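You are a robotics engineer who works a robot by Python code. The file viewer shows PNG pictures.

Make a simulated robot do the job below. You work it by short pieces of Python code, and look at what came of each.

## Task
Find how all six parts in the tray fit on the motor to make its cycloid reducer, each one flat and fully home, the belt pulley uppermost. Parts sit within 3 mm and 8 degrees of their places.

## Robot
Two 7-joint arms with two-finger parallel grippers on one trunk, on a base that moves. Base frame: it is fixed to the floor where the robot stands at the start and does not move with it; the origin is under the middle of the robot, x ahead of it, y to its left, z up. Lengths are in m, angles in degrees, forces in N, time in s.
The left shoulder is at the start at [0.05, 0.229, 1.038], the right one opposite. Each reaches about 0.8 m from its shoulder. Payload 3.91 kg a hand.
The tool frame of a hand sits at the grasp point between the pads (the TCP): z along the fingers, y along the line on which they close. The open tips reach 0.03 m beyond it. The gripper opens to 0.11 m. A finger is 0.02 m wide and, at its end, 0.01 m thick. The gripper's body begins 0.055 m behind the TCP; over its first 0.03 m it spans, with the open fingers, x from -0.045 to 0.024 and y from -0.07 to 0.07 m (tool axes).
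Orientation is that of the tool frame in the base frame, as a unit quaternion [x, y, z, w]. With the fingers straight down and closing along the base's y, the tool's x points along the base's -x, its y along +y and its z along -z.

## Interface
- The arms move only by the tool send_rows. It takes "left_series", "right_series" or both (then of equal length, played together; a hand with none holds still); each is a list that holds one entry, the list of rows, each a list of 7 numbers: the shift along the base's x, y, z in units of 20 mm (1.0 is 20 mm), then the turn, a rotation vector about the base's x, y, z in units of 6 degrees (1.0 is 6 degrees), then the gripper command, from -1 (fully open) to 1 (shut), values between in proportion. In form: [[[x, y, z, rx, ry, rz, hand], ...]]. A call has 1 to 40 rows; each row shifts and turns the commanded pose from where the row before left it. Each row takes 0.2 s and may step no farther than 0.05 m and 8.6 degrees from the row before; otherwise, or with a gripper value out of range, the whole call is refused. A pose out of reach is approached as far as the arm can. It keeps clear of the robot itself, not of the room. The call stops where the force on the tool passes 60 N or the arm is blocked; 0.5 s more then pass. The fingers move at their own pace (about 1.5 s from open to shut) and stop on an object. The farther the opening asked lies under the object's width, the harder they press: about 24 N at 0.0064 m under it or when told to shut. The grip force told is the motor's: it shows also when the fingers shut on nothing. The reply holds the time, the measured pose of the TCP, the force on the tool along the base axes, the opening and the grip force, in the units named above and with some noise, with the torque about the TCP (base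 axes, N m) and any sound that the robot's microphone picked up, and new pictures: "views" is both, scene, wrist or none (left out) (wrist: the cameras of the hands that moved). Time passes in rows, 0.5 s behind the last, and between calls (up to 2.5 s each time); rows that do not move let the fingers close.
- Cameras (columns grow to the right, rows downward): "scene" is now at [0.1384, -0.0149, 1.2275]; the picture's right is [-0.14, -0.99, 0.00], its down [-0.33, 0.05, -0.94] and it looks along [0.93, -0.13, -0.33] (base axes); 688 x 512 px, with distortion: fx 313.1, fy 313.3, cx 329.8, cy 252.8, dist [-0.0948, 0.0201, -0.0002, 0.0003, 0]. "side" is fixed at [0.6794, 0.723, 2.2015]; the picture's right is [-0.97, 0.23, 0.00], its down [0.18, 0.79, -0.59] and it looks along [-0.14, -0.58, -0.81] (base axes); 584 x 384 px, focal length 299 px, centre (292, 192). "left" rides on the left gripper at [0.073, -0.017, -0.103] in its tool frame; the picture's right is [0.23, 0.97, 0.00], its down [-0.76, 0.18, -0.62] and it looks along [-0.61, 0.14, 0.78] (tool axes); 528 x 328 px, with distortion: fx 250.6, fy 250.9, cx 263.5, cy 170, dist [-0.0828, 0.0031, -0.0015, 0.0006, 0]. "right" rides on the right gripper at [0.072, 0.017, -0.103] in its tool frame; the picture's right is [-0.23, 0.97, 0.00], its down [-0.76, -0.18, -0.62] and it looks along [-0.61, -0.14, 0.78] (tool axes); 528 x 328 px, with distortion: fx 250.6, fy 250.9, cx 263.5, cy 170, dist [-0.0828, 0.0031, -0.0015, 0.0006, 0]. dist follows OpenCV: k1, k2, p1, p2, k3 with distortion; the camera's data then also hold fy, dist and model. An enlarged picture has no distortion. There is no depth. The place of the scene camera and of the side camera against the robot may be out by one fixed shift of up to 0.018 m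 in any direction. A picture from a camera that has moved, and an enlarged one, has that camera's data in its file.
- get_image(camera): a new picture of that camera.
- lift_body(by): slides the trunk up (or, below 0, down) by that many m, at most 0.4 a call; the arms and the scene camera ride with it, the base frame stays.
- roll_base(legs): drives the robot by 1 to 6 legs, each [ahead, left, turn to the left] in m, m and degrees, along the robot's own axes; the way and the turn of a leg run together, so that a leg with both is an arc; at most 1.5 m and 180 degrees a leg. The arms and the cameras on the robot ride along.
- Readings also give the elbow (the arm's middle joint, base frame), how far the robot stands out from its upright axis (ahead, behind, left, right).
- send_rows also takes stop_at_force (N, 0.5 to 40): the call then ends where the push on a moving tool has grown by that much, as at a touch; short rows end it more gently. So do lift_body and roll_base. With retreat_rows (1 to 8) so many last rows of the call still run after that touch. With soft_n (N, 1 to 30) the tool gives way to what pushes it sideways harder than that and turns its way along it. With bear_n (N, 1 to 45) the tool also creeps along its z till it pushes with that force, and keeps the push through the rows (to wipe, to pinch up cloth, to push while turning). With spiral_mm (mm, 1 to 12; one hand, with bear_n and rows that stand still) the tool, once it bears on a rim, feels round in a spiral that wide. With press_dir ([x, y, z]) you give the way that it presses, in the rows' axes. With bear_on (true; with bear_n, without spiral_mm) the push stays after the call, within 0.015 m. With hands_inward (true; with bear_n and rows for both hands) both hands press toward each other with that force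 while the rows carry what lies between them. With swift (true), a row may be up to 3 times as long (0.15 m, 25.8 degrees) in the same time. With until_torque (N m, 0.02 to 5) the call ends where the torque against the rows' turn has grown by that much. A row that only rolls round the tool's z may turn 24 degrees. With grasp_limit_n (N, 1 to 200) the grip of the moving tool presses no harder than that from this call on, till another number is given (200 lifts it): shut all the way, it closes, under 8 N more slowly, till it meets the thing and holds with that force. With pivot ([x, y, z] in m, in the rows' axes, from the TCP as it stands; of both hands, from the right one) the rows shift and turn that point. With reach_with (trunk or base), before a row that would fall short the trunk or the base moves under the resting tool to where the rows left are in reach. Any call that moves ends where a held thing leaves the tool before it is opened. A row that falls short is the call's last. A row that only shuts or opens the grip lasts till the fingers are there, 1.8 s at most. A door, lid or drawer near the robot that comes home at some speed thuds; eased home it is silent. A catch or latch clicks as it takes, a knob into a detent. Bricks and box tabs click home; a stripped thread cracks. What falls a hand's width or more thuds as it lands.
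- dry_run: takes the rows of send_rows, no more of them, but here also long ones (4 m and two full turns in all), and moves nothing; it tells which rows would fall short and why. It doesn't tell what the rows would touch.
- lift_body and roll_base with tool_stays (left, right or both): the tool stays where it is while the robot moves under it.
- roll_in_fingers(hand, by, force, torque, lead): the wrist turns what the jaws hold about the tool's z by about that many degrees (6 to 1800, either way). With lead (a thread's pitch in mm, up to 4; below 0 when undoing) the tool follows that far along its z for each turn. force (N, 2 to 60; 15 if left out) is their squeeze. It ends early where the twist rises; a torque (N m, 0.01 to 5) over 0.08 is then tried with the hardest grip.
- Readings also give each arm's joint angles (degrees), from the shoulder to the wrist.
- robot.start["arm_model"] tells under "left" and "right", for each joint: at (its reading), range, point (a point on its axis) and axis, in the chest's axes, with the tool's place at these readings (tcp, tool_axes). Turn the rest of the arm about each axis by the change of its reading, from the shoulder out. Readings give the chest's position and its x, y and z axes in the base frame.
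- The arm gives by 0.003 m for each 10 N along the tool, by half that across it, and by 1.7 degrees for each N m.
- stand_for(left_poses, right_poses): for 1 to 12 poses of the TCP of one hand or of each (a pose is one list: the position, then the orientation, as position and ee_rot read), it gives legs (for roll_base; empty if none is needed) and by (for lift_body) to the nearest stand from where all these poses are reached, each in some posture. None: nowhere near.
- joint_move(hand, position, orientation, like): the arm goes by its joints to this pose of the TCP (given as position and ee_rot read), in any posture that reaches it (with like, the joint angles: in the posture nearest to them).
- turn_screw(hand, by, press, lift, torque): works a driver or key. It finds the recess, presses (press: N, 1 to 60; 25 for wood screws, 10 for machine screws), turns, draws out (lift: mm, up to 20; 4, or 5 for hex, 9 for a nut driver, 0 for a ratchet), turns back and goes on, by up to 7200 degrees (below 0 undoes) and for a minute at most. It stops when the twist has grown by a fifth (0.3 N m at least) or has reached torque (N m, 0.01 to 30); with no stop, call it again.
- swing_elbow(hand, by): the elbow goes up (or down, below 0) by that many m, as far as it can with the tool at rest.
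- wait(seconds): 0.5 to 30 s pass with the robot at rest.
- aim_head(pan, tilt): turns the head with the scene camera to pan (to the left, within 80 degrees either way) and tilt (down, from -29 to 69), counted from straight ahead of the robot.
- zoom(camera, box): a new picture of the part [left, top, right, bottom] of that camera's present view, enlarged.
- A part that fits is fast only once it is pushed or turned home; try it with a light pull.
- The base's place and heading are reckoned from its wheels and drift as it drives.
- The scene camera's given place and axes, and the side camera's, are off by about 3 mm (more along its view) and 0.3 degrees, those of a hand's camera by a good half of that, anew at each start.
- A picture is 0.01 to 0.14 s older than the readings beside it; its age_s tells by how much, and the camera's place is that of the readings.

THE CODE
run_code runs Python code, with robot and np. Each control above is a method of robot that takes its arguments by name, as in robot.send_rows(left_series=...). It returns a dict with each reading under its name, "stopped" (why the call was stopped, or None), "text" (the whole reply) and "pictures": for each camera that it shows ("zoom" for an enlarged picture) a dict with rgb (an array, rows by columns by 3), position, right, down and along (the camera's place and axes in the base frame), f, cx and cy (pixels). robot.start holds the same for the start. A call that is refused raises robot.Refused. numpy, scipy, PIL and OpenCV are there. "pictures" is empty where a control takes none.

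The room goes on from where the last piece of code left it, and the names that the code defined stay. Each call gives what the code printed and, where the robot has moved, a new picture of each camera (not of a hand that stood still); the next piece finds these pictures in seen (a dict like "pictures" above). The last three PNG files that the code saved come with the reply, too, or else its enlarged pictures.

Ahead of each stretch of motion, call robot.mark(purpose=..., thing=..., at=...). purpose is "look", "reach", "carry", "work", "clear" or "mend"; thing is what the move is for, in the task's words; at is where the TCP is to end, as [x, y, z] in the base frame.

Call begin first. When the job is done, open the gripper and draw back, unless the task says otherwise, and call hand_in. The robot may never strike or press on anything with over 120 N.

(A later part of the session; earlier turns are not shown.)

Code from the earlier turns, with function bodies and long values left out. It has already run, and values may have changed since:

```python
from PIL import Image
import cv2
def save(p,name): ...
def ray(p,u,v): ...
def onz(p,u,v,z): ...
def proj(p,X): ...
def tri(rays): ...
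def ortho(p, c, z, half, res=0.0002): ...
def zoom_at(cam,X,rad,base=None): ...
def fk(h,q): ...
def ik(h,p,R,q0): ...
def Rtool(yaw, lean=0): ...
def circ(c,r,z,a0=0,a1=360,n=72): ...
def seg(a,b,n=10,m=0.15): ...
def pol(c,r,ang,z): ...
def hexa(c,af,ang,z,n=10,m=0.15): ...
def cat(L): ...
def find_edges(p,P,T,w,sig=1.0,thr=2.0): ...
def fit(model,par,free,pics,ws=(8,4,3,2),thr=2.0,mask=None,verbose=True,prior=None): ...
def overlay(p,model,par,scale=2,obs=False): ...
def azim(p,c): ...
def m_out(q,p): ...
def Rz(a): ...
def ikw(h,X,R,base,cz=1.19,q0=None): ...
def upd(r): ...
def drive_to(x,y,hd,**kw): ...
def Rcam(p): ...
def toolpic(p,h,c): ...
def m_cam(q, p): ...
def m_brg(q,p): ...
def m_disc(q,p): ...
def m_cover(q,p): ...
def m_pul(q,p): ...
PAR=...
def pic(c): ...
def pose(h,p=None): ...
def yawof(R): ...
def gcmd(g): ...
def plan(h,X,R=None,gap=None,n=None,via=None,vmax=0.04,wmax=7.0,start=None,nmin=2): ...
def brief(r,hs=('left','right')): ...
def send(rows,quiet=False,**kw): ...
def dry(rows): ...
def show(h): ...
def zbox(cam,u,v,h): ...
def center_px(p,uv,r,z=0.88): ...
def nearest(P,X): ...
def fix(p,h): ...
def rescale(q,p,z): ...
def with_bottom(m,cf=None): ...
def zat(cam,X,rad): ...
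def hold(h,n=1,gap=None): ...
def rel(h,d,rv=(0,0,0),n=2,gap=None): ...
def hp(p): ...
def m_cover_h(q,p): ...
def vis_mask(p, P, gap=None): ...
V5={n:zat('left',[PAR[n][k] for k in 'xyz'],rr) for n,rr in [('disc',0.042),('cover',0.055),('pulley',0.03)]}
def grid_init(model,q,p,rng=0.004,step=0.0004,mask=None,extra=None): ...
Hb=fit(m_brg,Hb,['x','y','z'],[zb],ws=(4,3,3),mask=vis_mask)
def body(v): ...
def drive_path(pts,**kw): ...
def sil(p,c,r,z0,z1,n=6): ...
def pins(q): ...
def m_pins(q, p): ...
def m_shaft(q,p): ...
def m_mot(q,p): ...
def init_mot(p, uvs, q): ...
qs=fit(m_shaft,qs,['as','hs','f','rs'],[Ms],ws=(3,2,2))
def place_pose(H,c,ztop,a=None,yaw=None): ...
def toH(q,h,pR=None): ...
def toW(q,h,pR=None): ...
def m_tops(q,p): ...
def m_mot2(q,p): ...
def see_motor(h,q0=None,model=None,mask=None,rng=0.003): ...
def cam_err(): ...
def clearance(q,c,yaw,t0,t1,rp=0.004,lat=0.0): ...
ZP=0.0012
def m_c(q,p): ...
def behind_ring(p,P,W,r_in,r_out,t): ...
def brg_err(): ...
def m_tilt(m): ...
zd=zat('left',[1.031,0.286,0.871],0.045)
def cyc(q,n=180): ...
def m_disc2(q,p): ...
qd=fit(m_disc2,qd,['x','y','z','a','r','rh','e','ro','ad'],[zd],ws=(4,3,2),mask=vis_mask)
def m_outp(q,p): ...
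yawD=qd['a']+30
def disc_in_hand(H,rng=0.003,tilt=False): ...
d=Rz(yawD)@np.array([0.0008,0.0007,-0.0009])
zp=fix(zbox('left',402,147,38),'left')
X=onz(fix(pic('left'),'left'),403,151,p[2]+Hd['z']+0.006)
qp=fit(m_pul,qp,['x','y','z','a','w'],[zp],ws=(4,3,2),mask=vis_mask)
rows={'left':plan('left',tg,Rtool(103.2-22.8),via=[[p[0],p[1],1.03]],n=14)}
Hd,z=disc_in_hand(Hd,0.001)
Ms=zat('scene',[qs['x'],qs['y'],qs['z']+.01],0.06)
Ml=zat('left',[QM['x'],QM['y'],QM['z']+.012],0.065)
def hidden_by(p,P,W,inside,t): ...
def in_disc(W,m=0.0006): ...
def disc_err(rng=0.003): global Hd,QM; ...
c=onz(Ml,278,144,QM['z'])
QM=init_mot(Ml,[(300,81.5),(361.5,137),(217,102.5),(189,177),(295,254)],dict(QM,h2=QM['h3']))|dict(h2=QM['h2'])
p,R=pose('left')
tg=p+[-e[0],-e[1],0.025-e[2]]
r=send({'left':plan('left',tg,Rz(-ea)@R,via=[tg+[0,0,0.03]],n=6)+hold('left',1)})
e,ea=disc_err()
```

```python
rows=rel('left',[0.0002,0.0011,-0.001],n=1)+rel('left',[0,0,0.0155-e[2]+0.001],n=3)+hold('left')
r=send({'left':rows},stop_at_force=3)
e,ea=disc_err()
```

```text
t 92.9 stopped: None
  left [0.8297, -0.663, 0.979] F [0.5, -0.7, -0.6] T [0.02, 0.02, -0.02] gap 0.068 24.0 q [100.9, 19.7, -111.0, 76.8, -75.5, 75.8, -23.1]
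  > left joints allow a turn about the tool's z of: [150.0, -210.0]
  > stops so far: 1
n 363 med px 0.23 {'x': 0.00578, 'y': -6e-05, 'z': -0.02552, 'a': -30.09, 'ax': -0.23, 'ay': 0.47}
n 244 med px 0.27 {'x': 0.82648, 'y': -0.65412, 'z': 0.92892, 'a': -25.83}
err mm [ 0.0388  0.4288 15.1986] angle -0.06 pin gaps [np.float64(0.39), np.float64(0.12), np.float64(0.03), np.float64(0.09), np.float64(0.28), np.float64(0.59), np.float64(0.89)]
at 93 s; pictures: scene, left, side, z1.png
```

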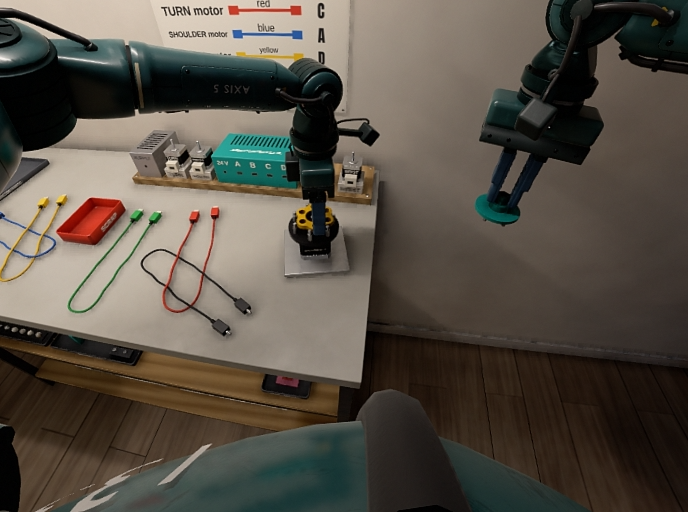

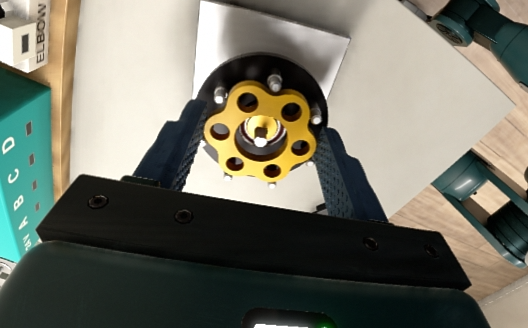

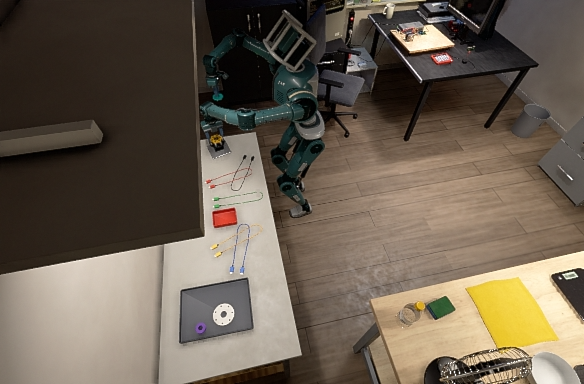

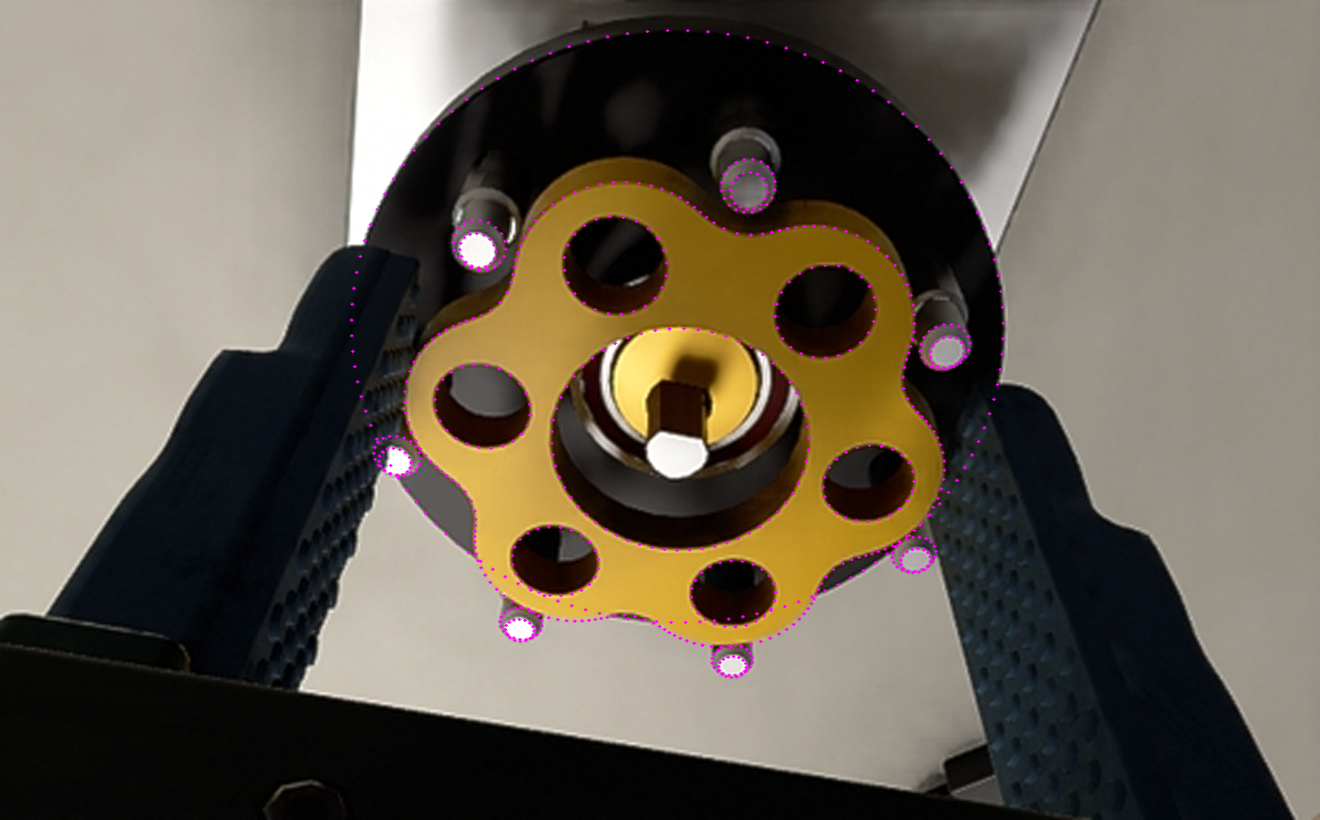

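```python
rows=rel('left',[0,-0.00035,-0.0007],n=1)+rel('left',[0,0,0.0088-e[2]+0.0007],n=4)+hold('left')
r=send({'left':rows},stop_at_force=2.5)
e,ea=disc_err()
def brg_vs_disc():
    W=toW(Hd,'left'); ins=in_disc(W); mk=lambda p,P: vis_mask(p,P)&~hidden_by(p,P,W,ins,0.007)
    c=pol((QM['x'],QM['y']),0.00295,QM['a']-360/7,QM['z']+ZP+0.0074); z=zat('left',c,0.02)
    b=fit(m_brg,dict(Hb,x=c[0],y=c[1],z=c[2]),['x','y'],[z],ws=(5,4,3),mask=mk)
    print('disc - bearing mm',1000*(W['x']-b['x']),1000*(W['y']-b['y'])); Image.fromarray(overlay(z,m_brg,b,2)).save('z2.png')
brg_vs_disc()
```

```text
t 94.3 stopped: None
  left [0.8284, -0.6622, 0.9739] F [-0.7, -0.3, 0.2] T [0.01, 0.0, -0.01] gap 0.068 23.9 q [100.3, 19.6, -111.2, 76.7, -75.9, 75.3, -23.0]
  > left joints allow a turn about the tool's z of: [150.0, -210.0]
  > stops so far: 1
n 359 med px 0.18 {'x': 0.00575, 'y': -7e-05, 'z': -0.02545, 'a': -30.08, 'ax': -0.23, 'ay': 0.45}
n 277 med px 0.26 {'x': 0.82614, 'y': -0.65425, 'z': 0.92936, 'a': -25.77}
err mm [0.0603 0.1996 9.4747] angle -0.05 pin gaps [np.float64(0.4), np.float64(0.28), np.float64(0.25), np.float64(0.3), np.float64(0.4), np.float64(0.55), np.float64(0.66)]
n 102 med px 1.06 {'x': 0.82649, 'y': -0.6567}
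disc - bearing mm 0.3600956124740762 -0.2241124840614006
at 94 s; pictures: scene, left, side, z1.png, z2.png
```

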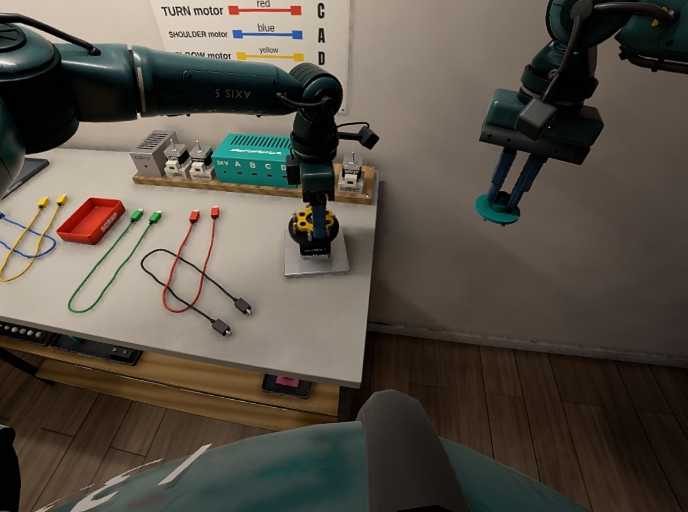

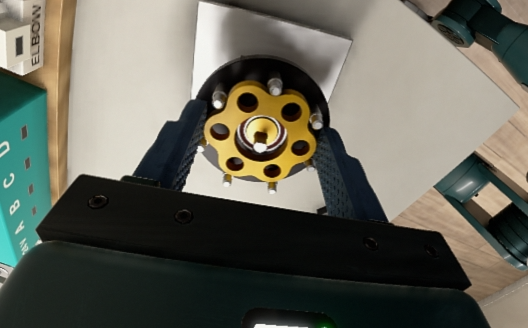

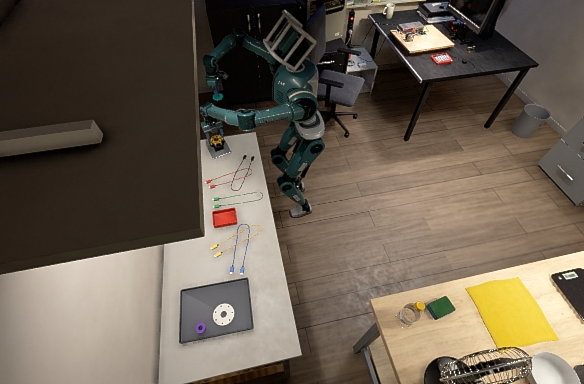

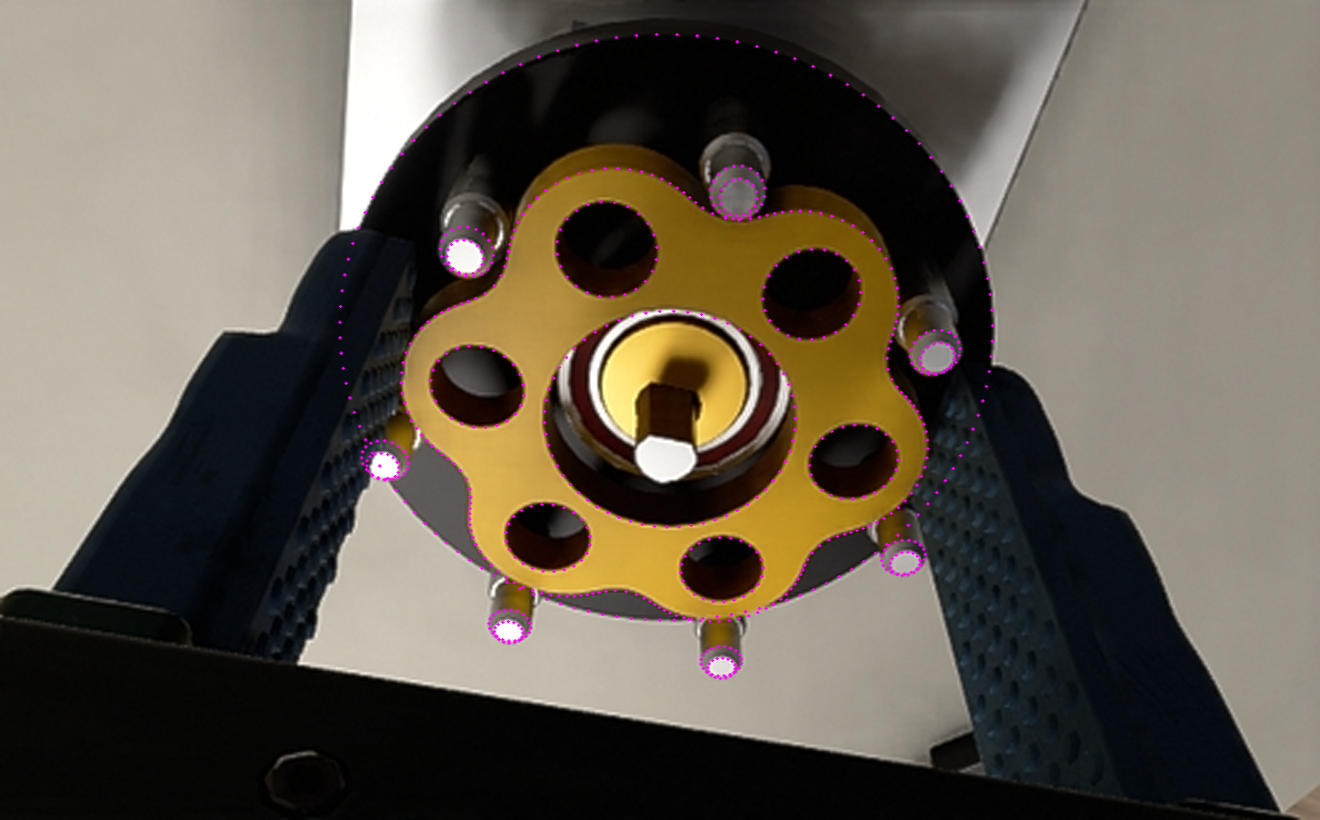

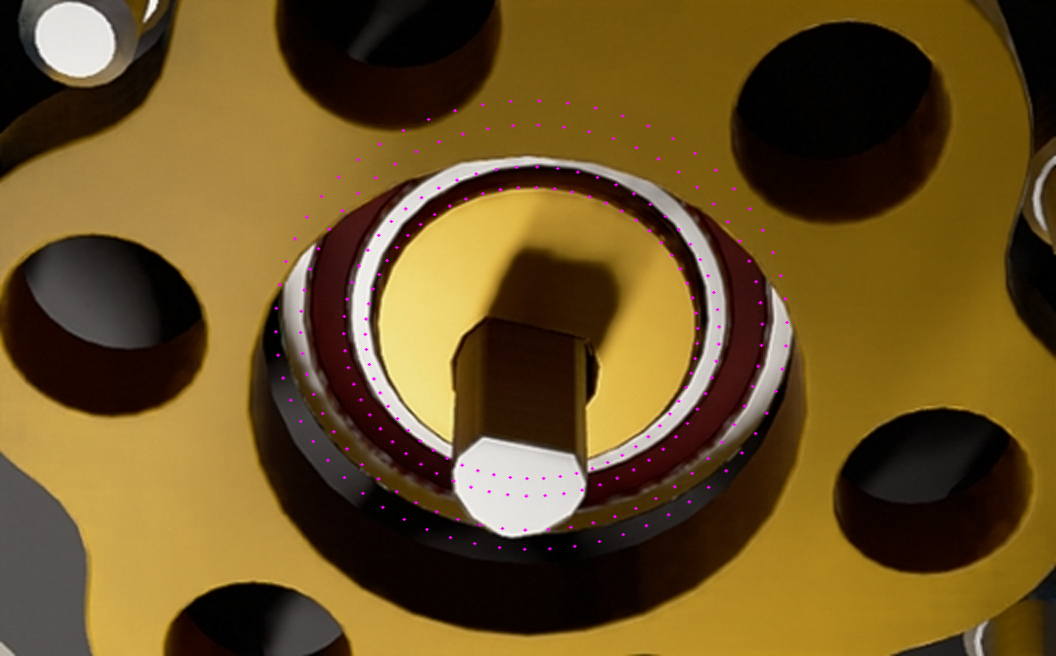

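```python
rows=rel('left',[-0.0002,-0.0001,-0.0008],n=1)+rel('left',[0,0,-0.004],n=3)+rel('left',[0,0,-0.005],n=2)+hold('left')
r=send({'left':rows},stop_at_force=2.5)
e,ea=disc_err()
```

```text
t 95.8 stopped: stopped in row 5 (left hand): the force on the tool changed by as much as was asked; the commanded pose now lies on the row's line, as far along as the tool got
  left [0.8282, -0.663, 0.9715] F [-0.8, -0.6, 1.1] T [-0.01, 0.04, 0.02] gap 0.068 24.1 q [100.1, 19.5, -111.2, 76.6, -76.0, 75.1, -23.0]
  > left joints allow a turn about the tool's z of: [150.0, -210.0]
  > stops so far: 1
  > stopped in row 5 (left hand): the force on the tool changed by as much as was asked; the commanded pose now lies on the row's line, as far along as the tool got
n 357 med px 0.17 {'x': 0.00575, 'y': -7e-05, 'z': -0.02544, 'a': -30.09, 'ax': -0.22, 'ay': 0.48}
n 254 med px 0.23 {'x': 0.82722, 'y': -0.65428, 'z': 0.92984, 'a': -25.7}
err mm [-0.1063 -0.035   7.6039] angle -0.09 pin gaps [np.float64(0.61), np.float64(0.58), np.float64(0.51), np.float64(0.42), np.float64(0.35), np.float64(0.31), np.float64(0.46)]
at 96 s; pictures: scene, side, z1.png
```

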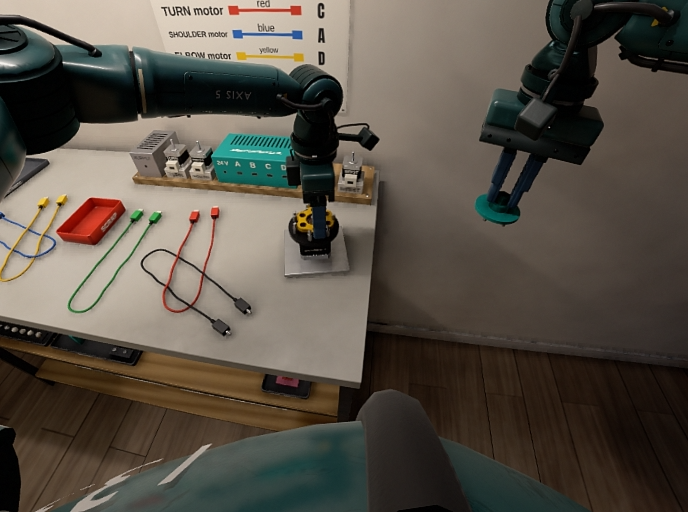

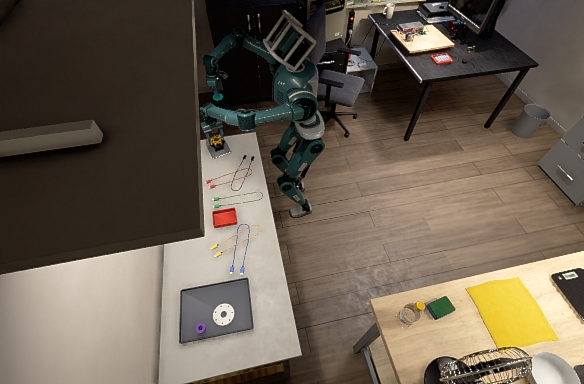

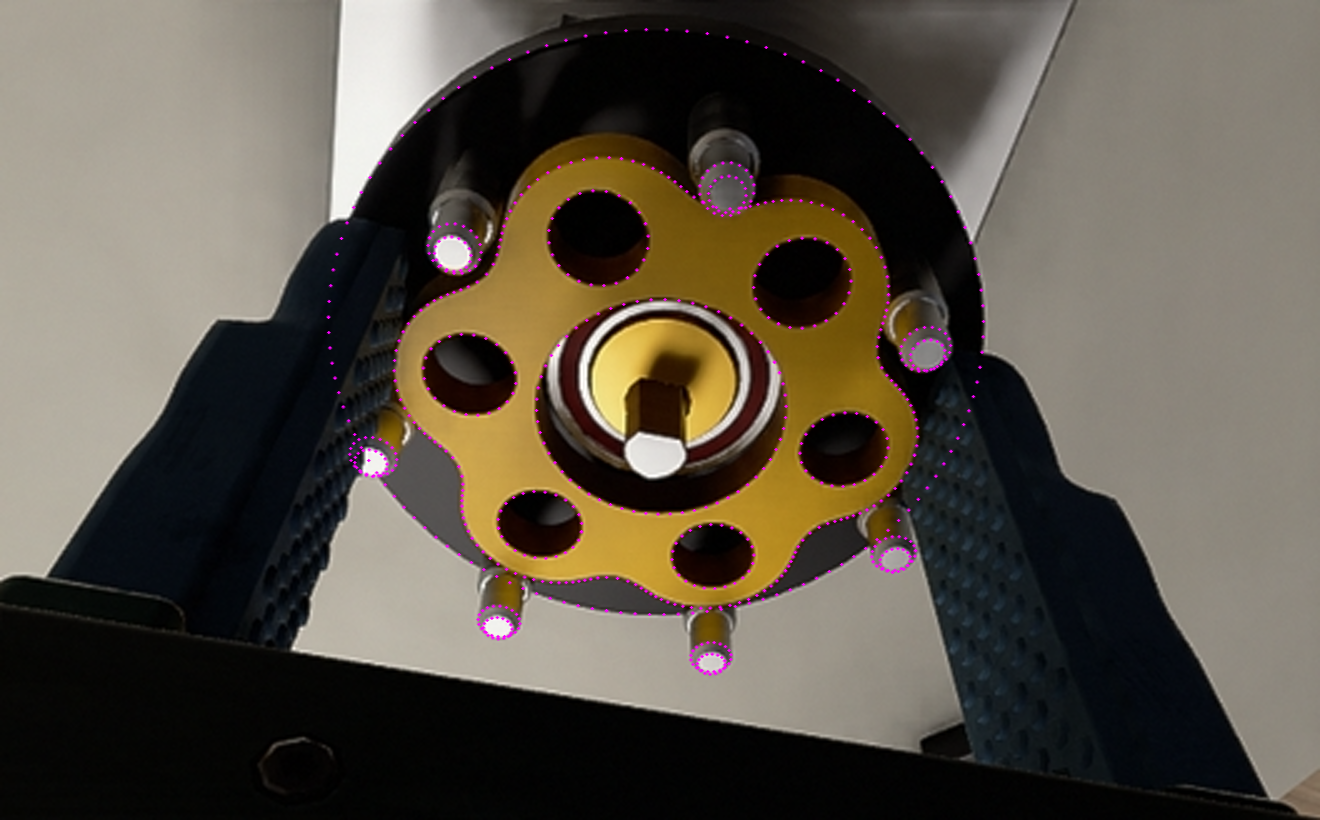

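```python
def brg_vs_disc():
    W=toW(Hd,'left'); ins=in_disc(W,0.0002); mk=lambda p,P: vis_mask(p,P)&~hidden_by(p,P,W,ins,0.0065)
    c=pol((QM['x'],QM['y']),0.00295,QM['a']-360/7,QM['z']+ZP+0.0075); z=zat('left',c,0.017)
    b=grid_init(m_brg,dict(Hb,x=c[0],y=c[1],z=c[2]),z,0.001,0.00005,mk)
    b=fit(m_brg,b,['x','y'],[z],ws=(3,3),mask=mk)
    print('disc - bearing mm',1000*(W['x']-b['x']),1000*(W['y']-b['y']),'dz',1000*(W['z']-b['z']))
    zz=dict(z,rgb=(255*(z['rgb']/255.)**0.6).astype(np.uint8))
    Image.fromarray(overlay(zz,lambda q,p:cat([m_brg(b,p),circ((W['x'],W['y']),W['r'],W['z']-0.007,n=40)]),b,3)).save('z2.png')
    return b
b=brg_vs_disc()
zs=zat('scene',[QM['x']-0.007,QM['y']-0.001,QM['z']+0.022],0.045); Image.fromarray(cv2.resize(zs['rgb'],None,fx=2,fy=2)).save('z3.png')
# the bearing against the pins in the head camera's picture from before the descent
q0=init_mot(Ms,[(324,166),(425,173),(478,231),(442,299),(337,324),(249,283),(246,212)],dict(QM,z=0.939,h2=QM['h3']))|dict(h2=QM['h2'])
if q0['a']>0: q0['a']-=360/7
q0=fit(m_mot2,q0,['x','y','z','a'],[Ms],ws=(3,2,2)); c=pol((q0['x'],q0['y']),0.00295,q0['a']-360/7,q0['z']+ZP+0.0075)
b0=grid_init(m_brg,dict(Hb,x=c[0],y=c[1],z=c[2]),Ms,0.001,0.0001); b0=fit(m_brg,b0,['x','y','R','r','r1','r2'],[Ms],ws=(2,2)); print('bearing - nominal',1000*(b0['x']-c[0]),1000*(b0['y']-c[1]))
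```

```text
n 164 med px 0.76 {'x': 0.8279, 'y': -0.65824}
disc - bearing mm -0.13486618779456894 1.0485564084566912 dz 7.103859198667184
n 326 med px 0.38 {'x': 0.82118, 'y': -0.65536, 'z': 0.93934, 'a': -25.67}
n 219 med px 0.16 {'x': 0.82034, 'y': -0.65904, 'R': 0.01586, 'r': 0.01031, 'r1': 0.01163, 'r2': 0.01423}
bearing - nominal -1.4993322976522006 -0.8036655033976103
at 96 s; pictures: z2.png, z3.png
```

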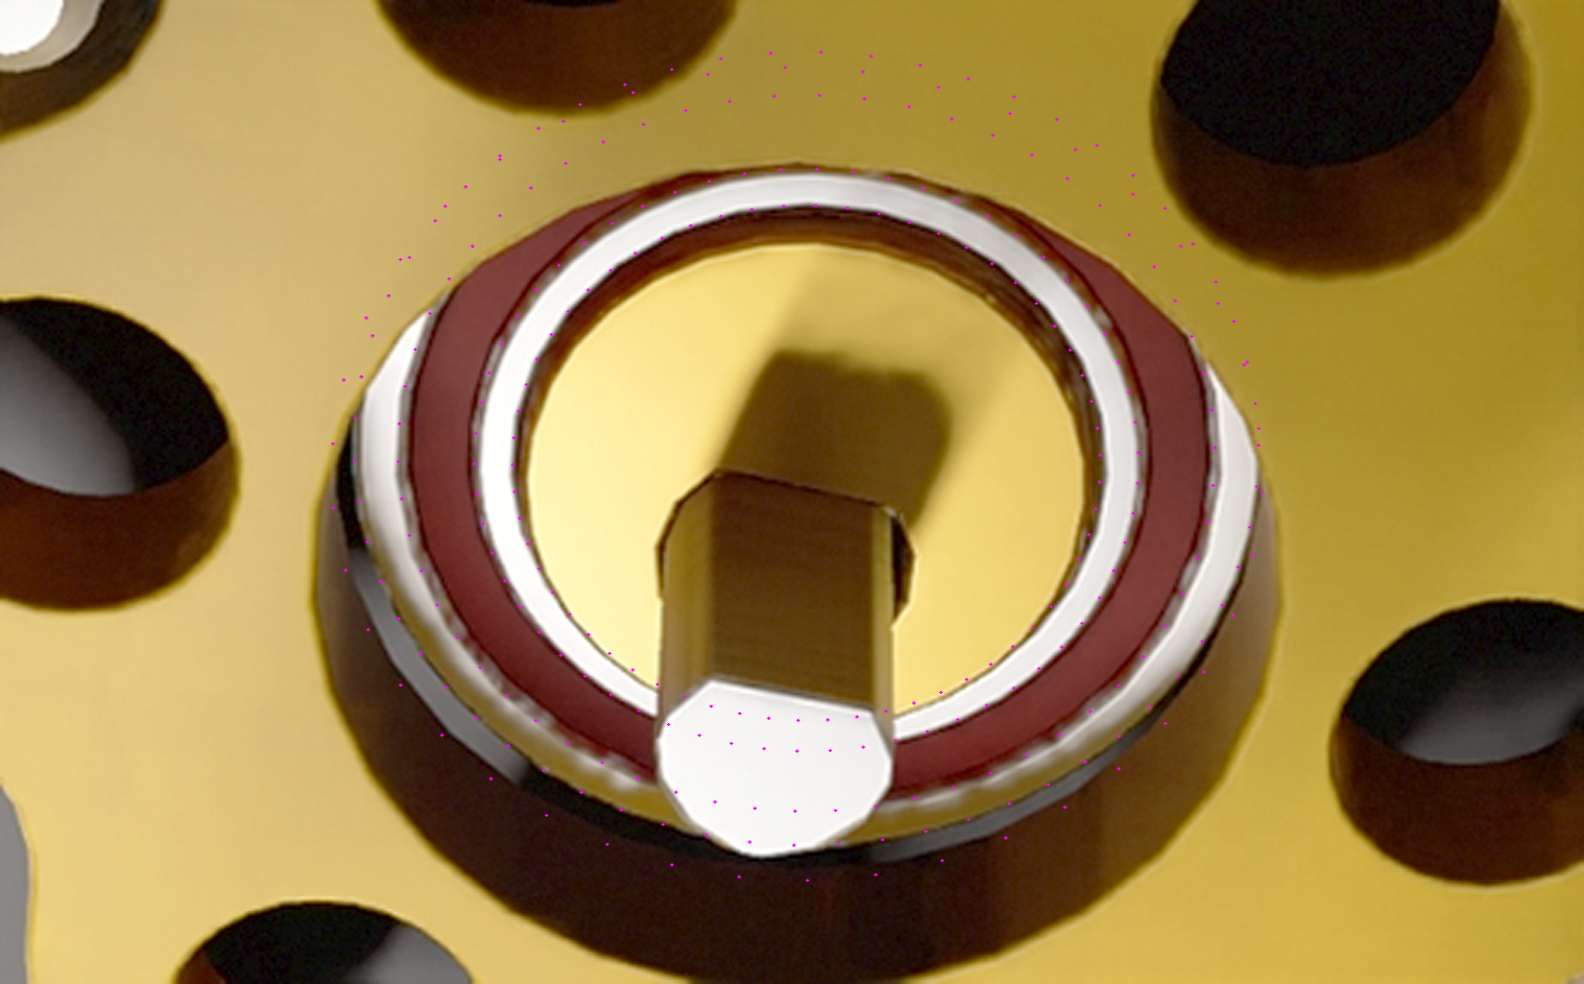

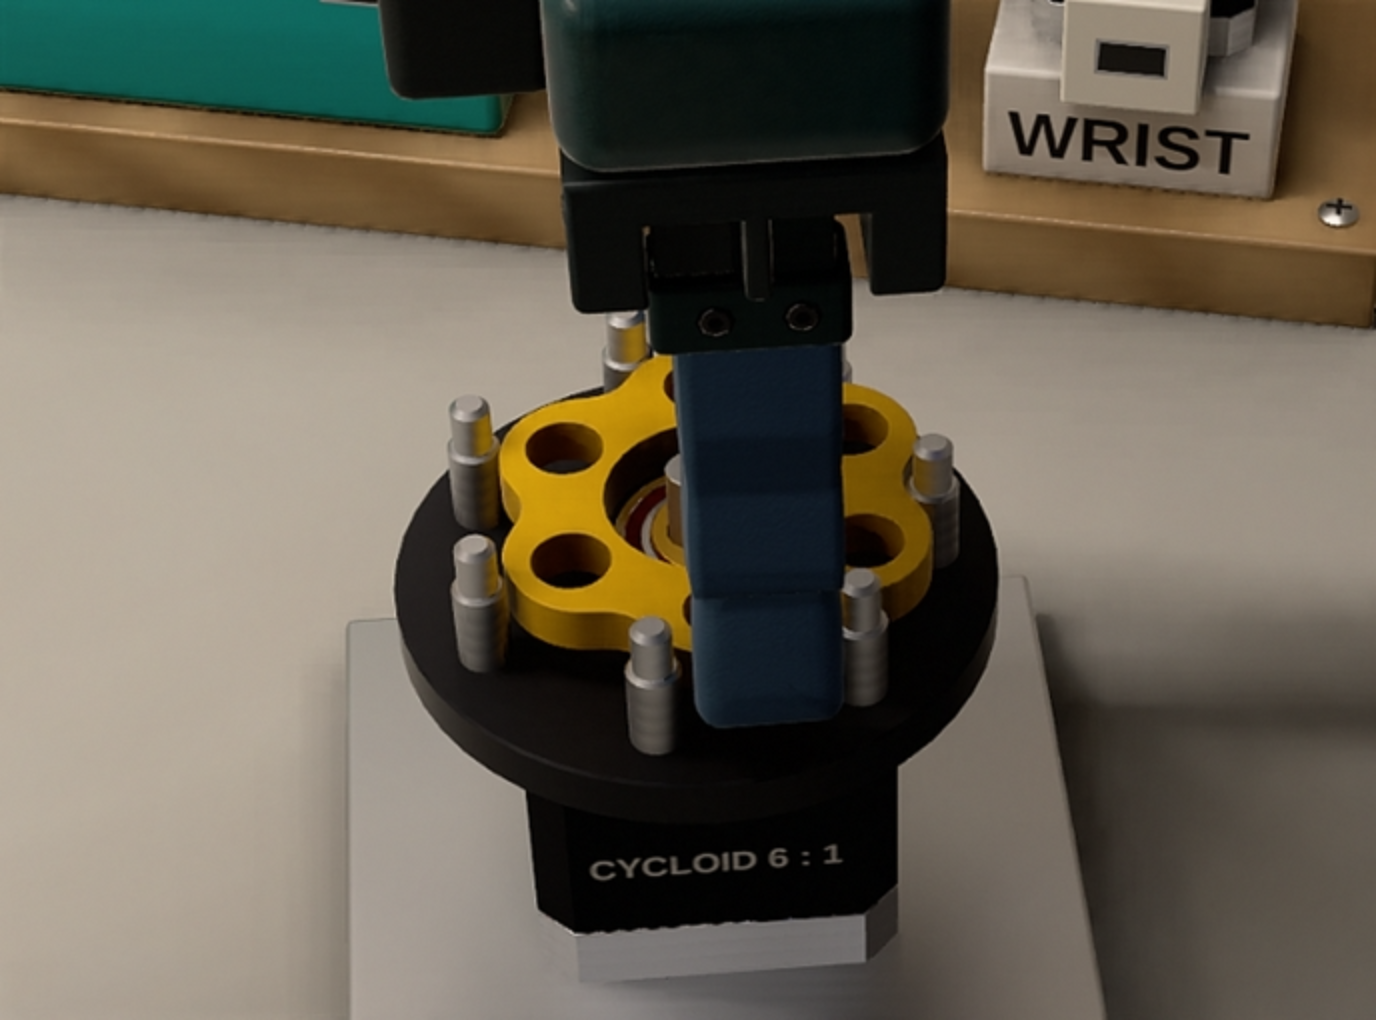

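```python
def relpic(p,q):
    # camera expressed in the motor's frame (origin on the axis at the model's z, base axes)
    o=dict(p); o['position']=np.array(p['position'])-[q['x'],q['y'],q['z']]; return o
ql0=init_mot(Ml,[(300,81.5),(361.5,137),(217,102.5),(189,177),(295,254)],dict(QM,h2=QM['h3']))|dict(h2=QM['h2']); ql0['a']-=360/7
ql0=fit(m_mot2,ql0,['x','y','z','a'],[Ml],ws=(3,2,2))
def fitb(p,q,mk=None,zz=0.0075):
    c=pol((q['x'],q['y']),0.003,q['a']-360/7,q['z']+zz)
    b=grid_init(m_brg,dict(Hb,x=c[0],y=c[1],z=c[2]),p,0.0015,0.0001,mk); b=fit(m_brg,b,['x','y','z'],[p],ws=(3,2,2),mask=mk)
    print('   rel mm',1000*np.array([b[k]-q[k] for k in 'xyz'])); X=np.array([b[k] for k in 'xyz']); o=np.array(p['position']); d=(X-o)/np.linalg.norm(X-o)
    return o-[q['x'],q['y'],q['z']],d
W=toW(Hd,'left'); ins=in_disc(W,0.0002); mk=lambda p,P: vis_mask(p,P)&~hidden_by(p,P,W,ins,0.0065)
znow=zat('left',[QM['x'],QM['y']-0.003,QM['z']+0.008],0.017)
rays=[fitb(Ms,q0),fitb(Ml,ql0),fitb(znow,QM,mk)]
print(tri(rays),tri(rays[:2]),tri([rays[0],rays[2]]))
def fitc(p,q,uv):
    X=onz(p,*uv,q['z']+0.009); c=fit(m_c,dict(x=X[0],y=X[1],z=X[2],R=0.0097),['x','y','R'],[p],ws=(4,3,2)); X=np.array([c[k] for k in 'xyz']); o=np.array(p['position'])
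    return o-[q['x'],q['y'],q['z']],(X-o)/np.linalg.norm(X-o)
print('cam',tri([fitc(Ms,q0,(371,271)),fitc(Ml,ql0,(280,156)),fitc(znow,QM,(268,161))]))
qq=fit(m_mot,dict(q0),['x','y','z','h2','R','hs'],[Ms],ws=(4,3,2)); print(qq['z']-q0['z'])
Image.fromarray(cv2.resize(Ms['rgb'][150:420,190:530],None,fx=4,fy=4,interpolation=cv2.INTER_CUBIC)).save('z1.png')
```

```text
n 247 med px 0.24 {'x': 0.82705, 'y': -0.65464, 'z': 0.92699, 'a': -25.72}
n 219 med px 0.16 {'x': 0.81822, 'y': -0.65945, 'z': 0.95002}
   rel mm [-2.9679 -4.0868 10.681 ]
n 187 med px 0.09 {'x': 0.82769, 'y': -0.65846, 'z': 0.93589}
   rel mm [ 0.6465 -3.8166  8.9048]
n 120 med px 0.25 {'x': 0.82746, 'y': -0.65751, 'z': 0.93724}
   rel mm [ 0.2396 -3.2352  7.3944]
(array([ 0.0004, -0.0034,  0.0076]), [np.float64(4.1527197965780586e-05), np.float64(8.363866924860883e-05), np.float64(9.035389192111827e-05)]) (array([ 0.0004, -0.0034,  0.0075]), [np.float64(8.52007893268981e-06), np.float64(8.520078932687978e-06)]) (array([ 0.0003, -0.0034,  0.0077]), [np.float64(4.382255428071824e-05), np.float64(4.382255428075038e-05)])
n 62 med px 0.49 {'x': 0.82157, 'y': -0.65841, 'R': 0.01039}
n 51 med px 0.04 {'x': 0.82772, 'y': -0.65842, 'R': 0.01034}
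n 38 med px 0.55 {'x': 0.82751, 'y': -0.65868, 'R': 0.0099}
cam (array([ 0.0004, -0.0036,  0.0086]), [np.float64(0.0006285284693456025), np.float64(0.00018908736733197075), np.float64(0.0006145347358601087)])
n 404 med px 0.28 {'x': 0.82071, 'y': -0.65543, 'z': 0.94059, 'h2': 0.02091, 'R': 0.04556, 'hs': 0.01973}
0.0012534807561904726
at 96 s; pictures: z1.png
```

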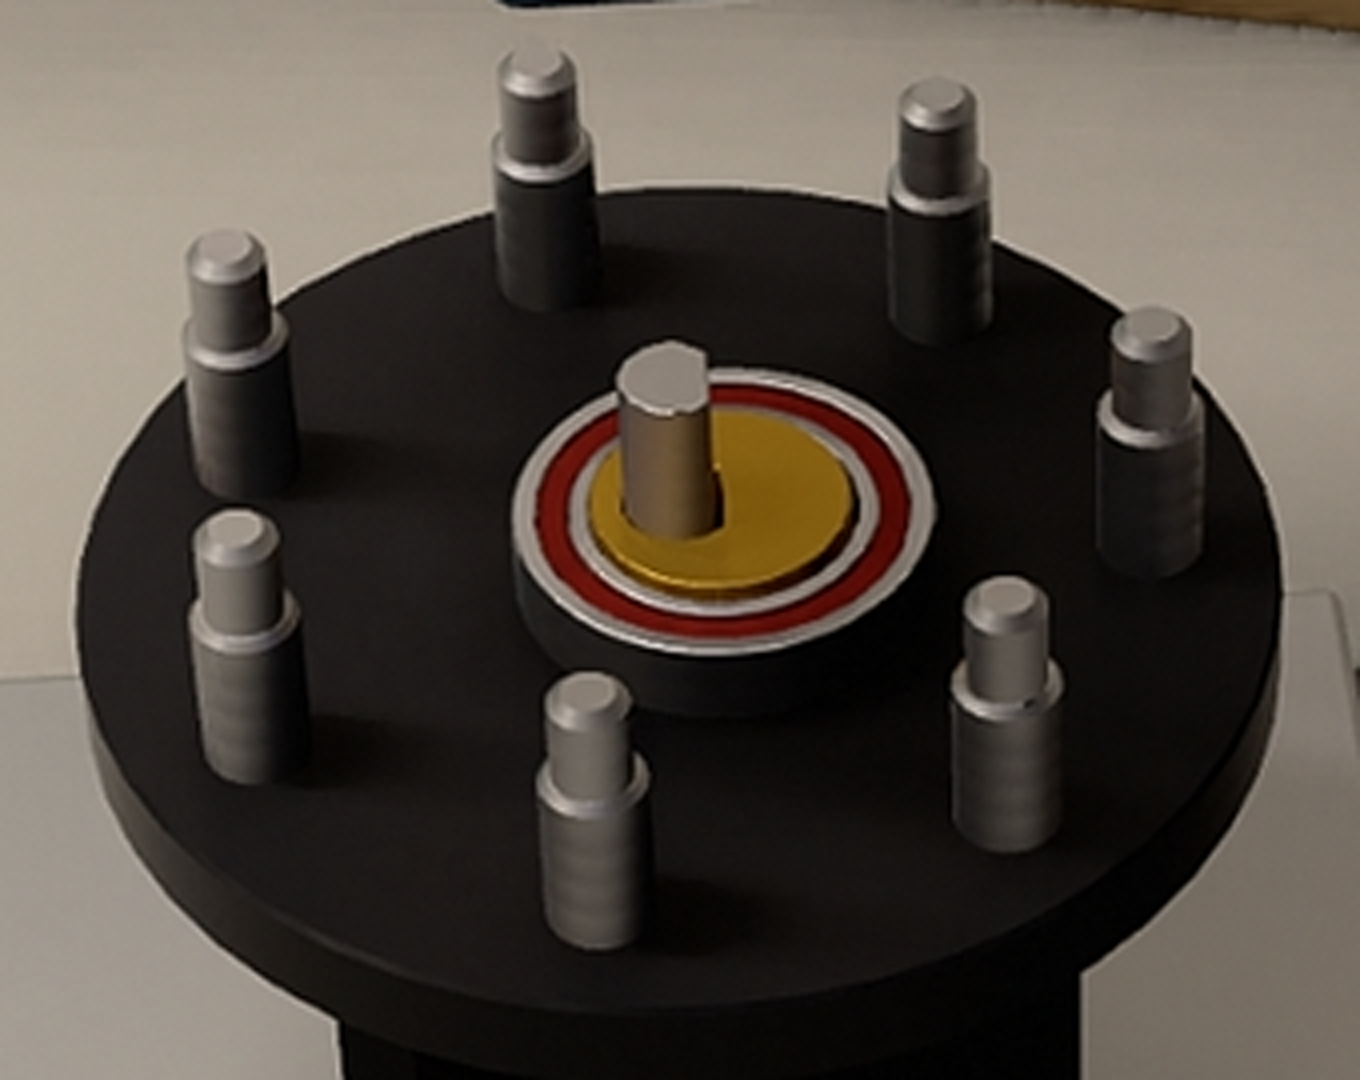

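```python
ZP=0.0006
rows=rel('left',[-0.0002,-0.0006,0.0002],n=1)+hold('left')+rel('left',[0,0,-0.004],n=3)+rel('left',[0,0,-0.004],n=2)+hold('left')
r=send({'left':rows},stop_at_force=2.5)
e,ea=disc_err()
```

```text
t 97.2 stopped: stopped in row 5 (left hand): the force on the tool changed by as much as was asked; the commanded pose now lies on the row's line, as far along as the tool got
  left [0.8282, -0.6629, 0.9715] F [0.1, 0.2, 1.2] T [-0.02, 0.03, 0.0] gap 0.068 24.0 q [100.1, 19.5, -111.2, 76.7, -76.1, 75.1, -23.0]
  > left joints allow a turn about the tool's z of: [150.0, -210.0]
  > stops so far: 1
  > stopped in row 5 (left hand): the force on the tool changed by as much as was asked; the commanded pose now lies on the row's line, as far along as the tool got
n 359 med px 0.17 {'x': 0.00575, 'y': -6e-05, 'z': -0.02545, 'a': -30.09, 'ax': -0.23, 'ay': 0.48}
n 258 med px 0.22 {'x': 0.82724, 'y': -0.65423, 'z': 0.92978, 'a': -25.69}
err mm [-0.1532  0.0146  8.2605] angle -0.08 pin gaps [np.float64(0.65), np.float64(0.57), np.float64(0.46), np.float64(0.35), np.float64(0.28), np.float64(0.29), np.float64(0.52)]
at 97 s; pictures: scene, side, z1.png
```

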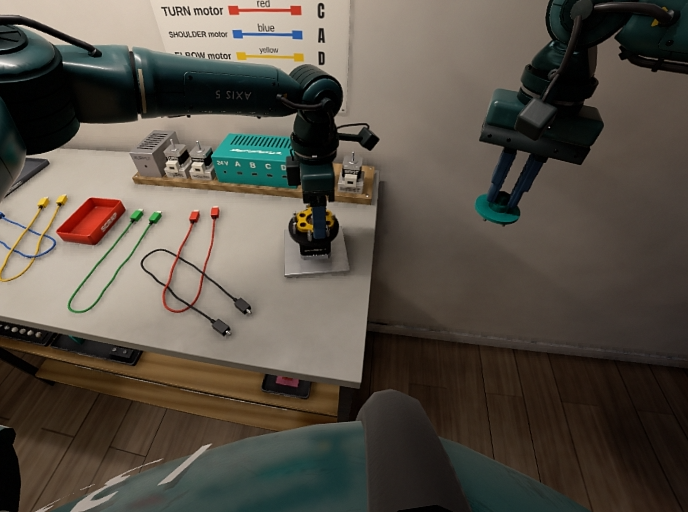

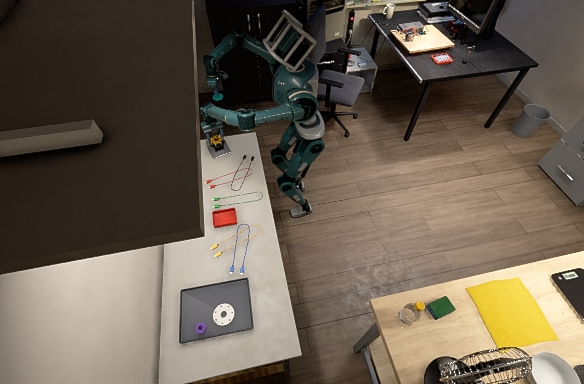

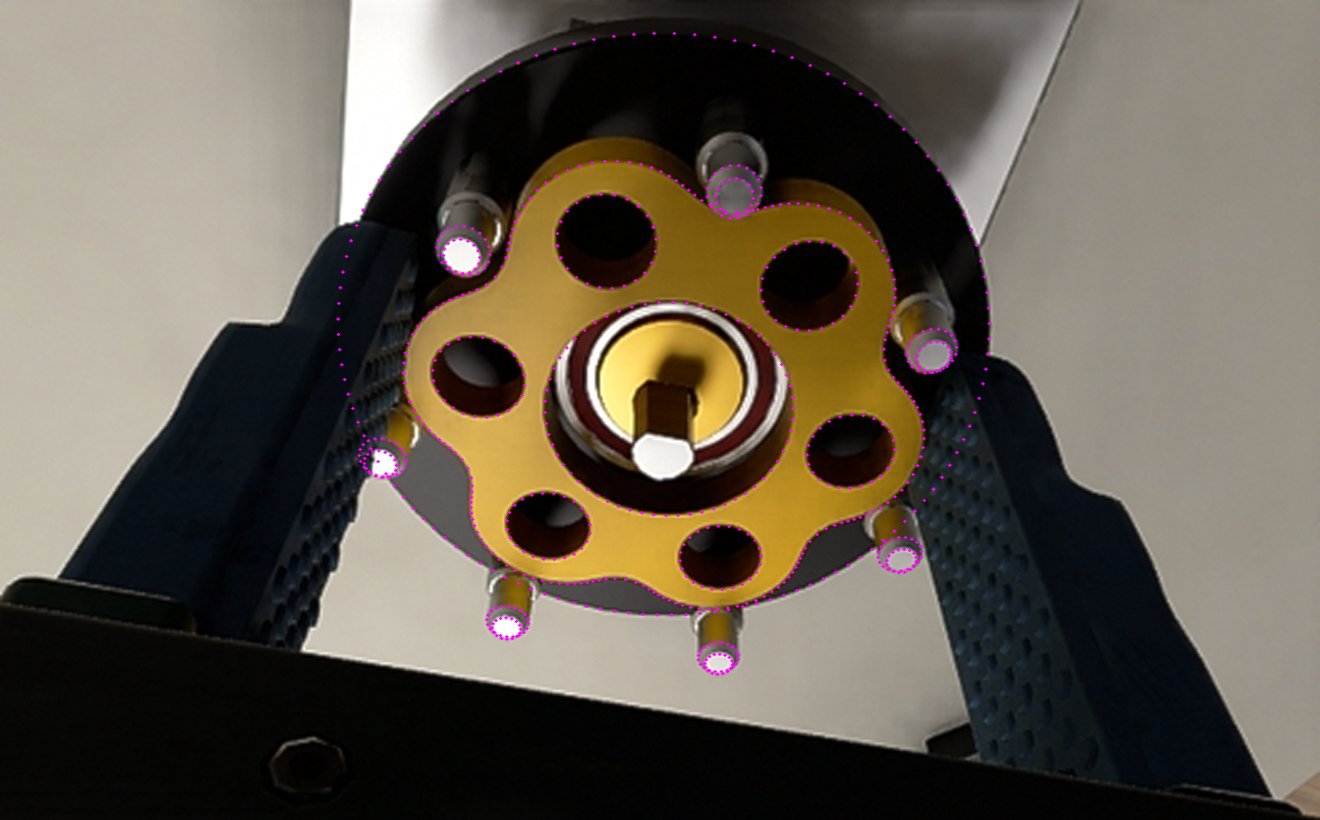

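```python
def m_dbot(q,p):
    c=(q['x'],q['y']); z=q['z']-q['t']; az=azim(p,c)+180
    return cat([circ(c,q['r'],z,az-45,az+45,30)]+[circ(pol(c,q['P'],q['a']+60*k,z),q['rh'],z,az-30,az+30,8) for k in range(6)])
fit(m_dbot,dict(qd,t=0.007),['t'],[zd],ws=(5,3,2),mask=lambda p,P:vis_mask(p,P,0.084))
fit(m_dbot,dict(V5['disc']['fit'],t=0.007),['t'],[V5['disc']],ws=(5,3,2))
W=toW(Hd,'left'); znow=zat('left',[QM['x'],QM['y']-0.003,QM['z']+0.008],0.017)
Wt=fit(lambda q,p:circ((q['x'],q['y']),q['r'],q['z']-q['t'],azim(p,(q['x'],q['y']))+130,azim(p,(q['x'],q['y']))+230,40),dict(W,t=0.0075),['t'],[znow],ws=(5,3,2),thr=1)
print('disc top over plate',W['z']-QM['z']-ZP)
zz=dict(znow,rgb=(255*(znow['rgb']/255.)**0.55).astype(np.uint8))
im=ortho(zz,[QM['x']+0.0004,QM['y']-0.0034],QM['z']+0.0076,0.022,0.00004).copy()
cv2.circle(im,(550,550),int(0.0158/0.00004),(0,255,0),1)
Image.fromarray(im).save('z1.png')
```

```text
n 70 med px 0.07 {'t': 0.00766}
n 74 med px 0.12 {'t': 0.00753}
n 37 med px 0.18 {'t': 0.00781}
disc top over plate 0.015260504790293773
at 97 s; pictures: z1.png
```

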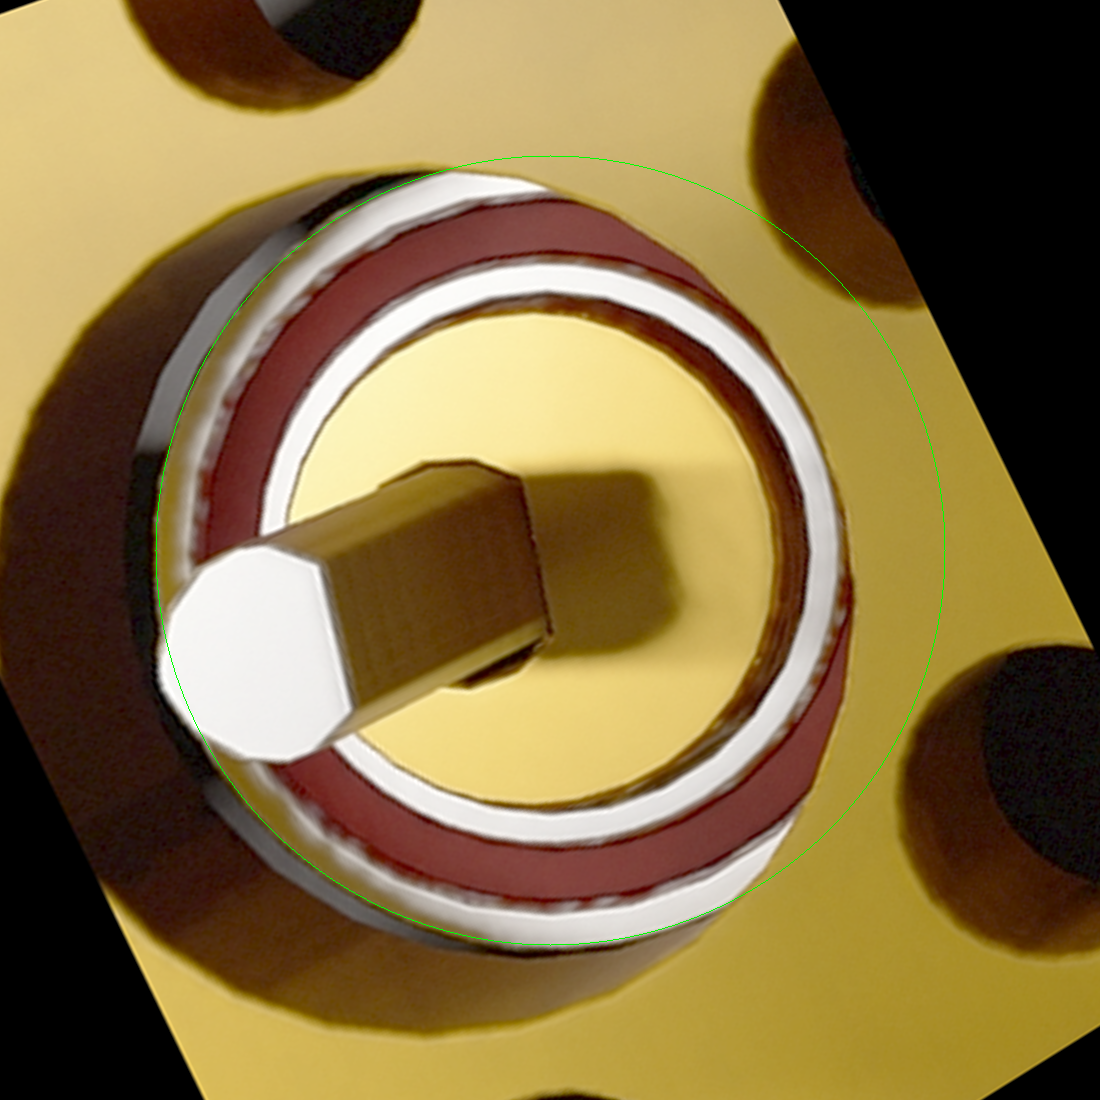

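```python
r=send({'left':rel('left',[0.0001,-0.0005,0.0012],n=2)+hold('left')})
e,ea=disc_err()
if e[1]<-0.0002:
    r=send({'left':rel('left',[0,0,-0.004],n=3)+rel('left',[0,0,-(e[2]-0.0007)+0.004],n=2)+hold('left')},stop_at_force=3)
    e,ea=disc_err()
```

```text
t 97.9 stopped: None
  left [0.8292, -0.6631, 0.973] F [0.6, 0.0, -0.7] T [0.01, 0.01, 0.01] gap 0.068 24.1 q [100.2, 19.4, -111.1, 76.5, -76.0, 75.3, -23.0]
  > left joints allow a turn about the tool's z of: [150.0, -210.0]
  > stops so far: 1
n 360 med px 0.19 {'x': 0.00575, 'y': -7e-05, 'z': -0.02544, 'a': -30.09, 'ax': -0.22, 'ay': 0.49}
n 265 med px 0.26 {'x': 0.82692, 'y': -0.65366, 'z': 0.93008, 'a': -25.68}
err mm [-0.075  -0.3899  9.3063] angle -0.06 pin gaps [np.float64(0.63), np.float64(0.83), np.float64(0.85), np.float64(0.75), np.float64(0.54), np.float64(0.25), np.float64(0.11)]
t 99.3 stopped: None
  left [0.8296, -0.664, 0.9637] F [0.0, 0.0, 0.1] T [0.02, 0.02, 0.02] gap 0.068 23.9 q [99.4, 19.4, -111.4, 76.4, -76.5, 74.6, -22.9]
  > left joints allow a turn about the tool's z of: [150.0, -210.0]
  > stops so far: 1
n 351 med px 0.20 {'x': 0.00576, 'y': -4e-05, 'z': -0.02551, 'a': -30.12, 'ax': -0.23, 'ay': 0.3}
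n 212 med px 0.23 {'x': 0.82768, 'y': -0.65446, 'z': 0.92898, 'a': -25.72}
err mm [ 0.0429 -0.3901  1.2852] angle -0.15 pin gaps [np.float64(0.54), np.float64(0.78), np.float64(0.85), np.float64(0.8), np.float64(0.63), np.float64(0.34), np.float64(0.08)]
at 99 s; pictures: scene, left, side, z1.png
```

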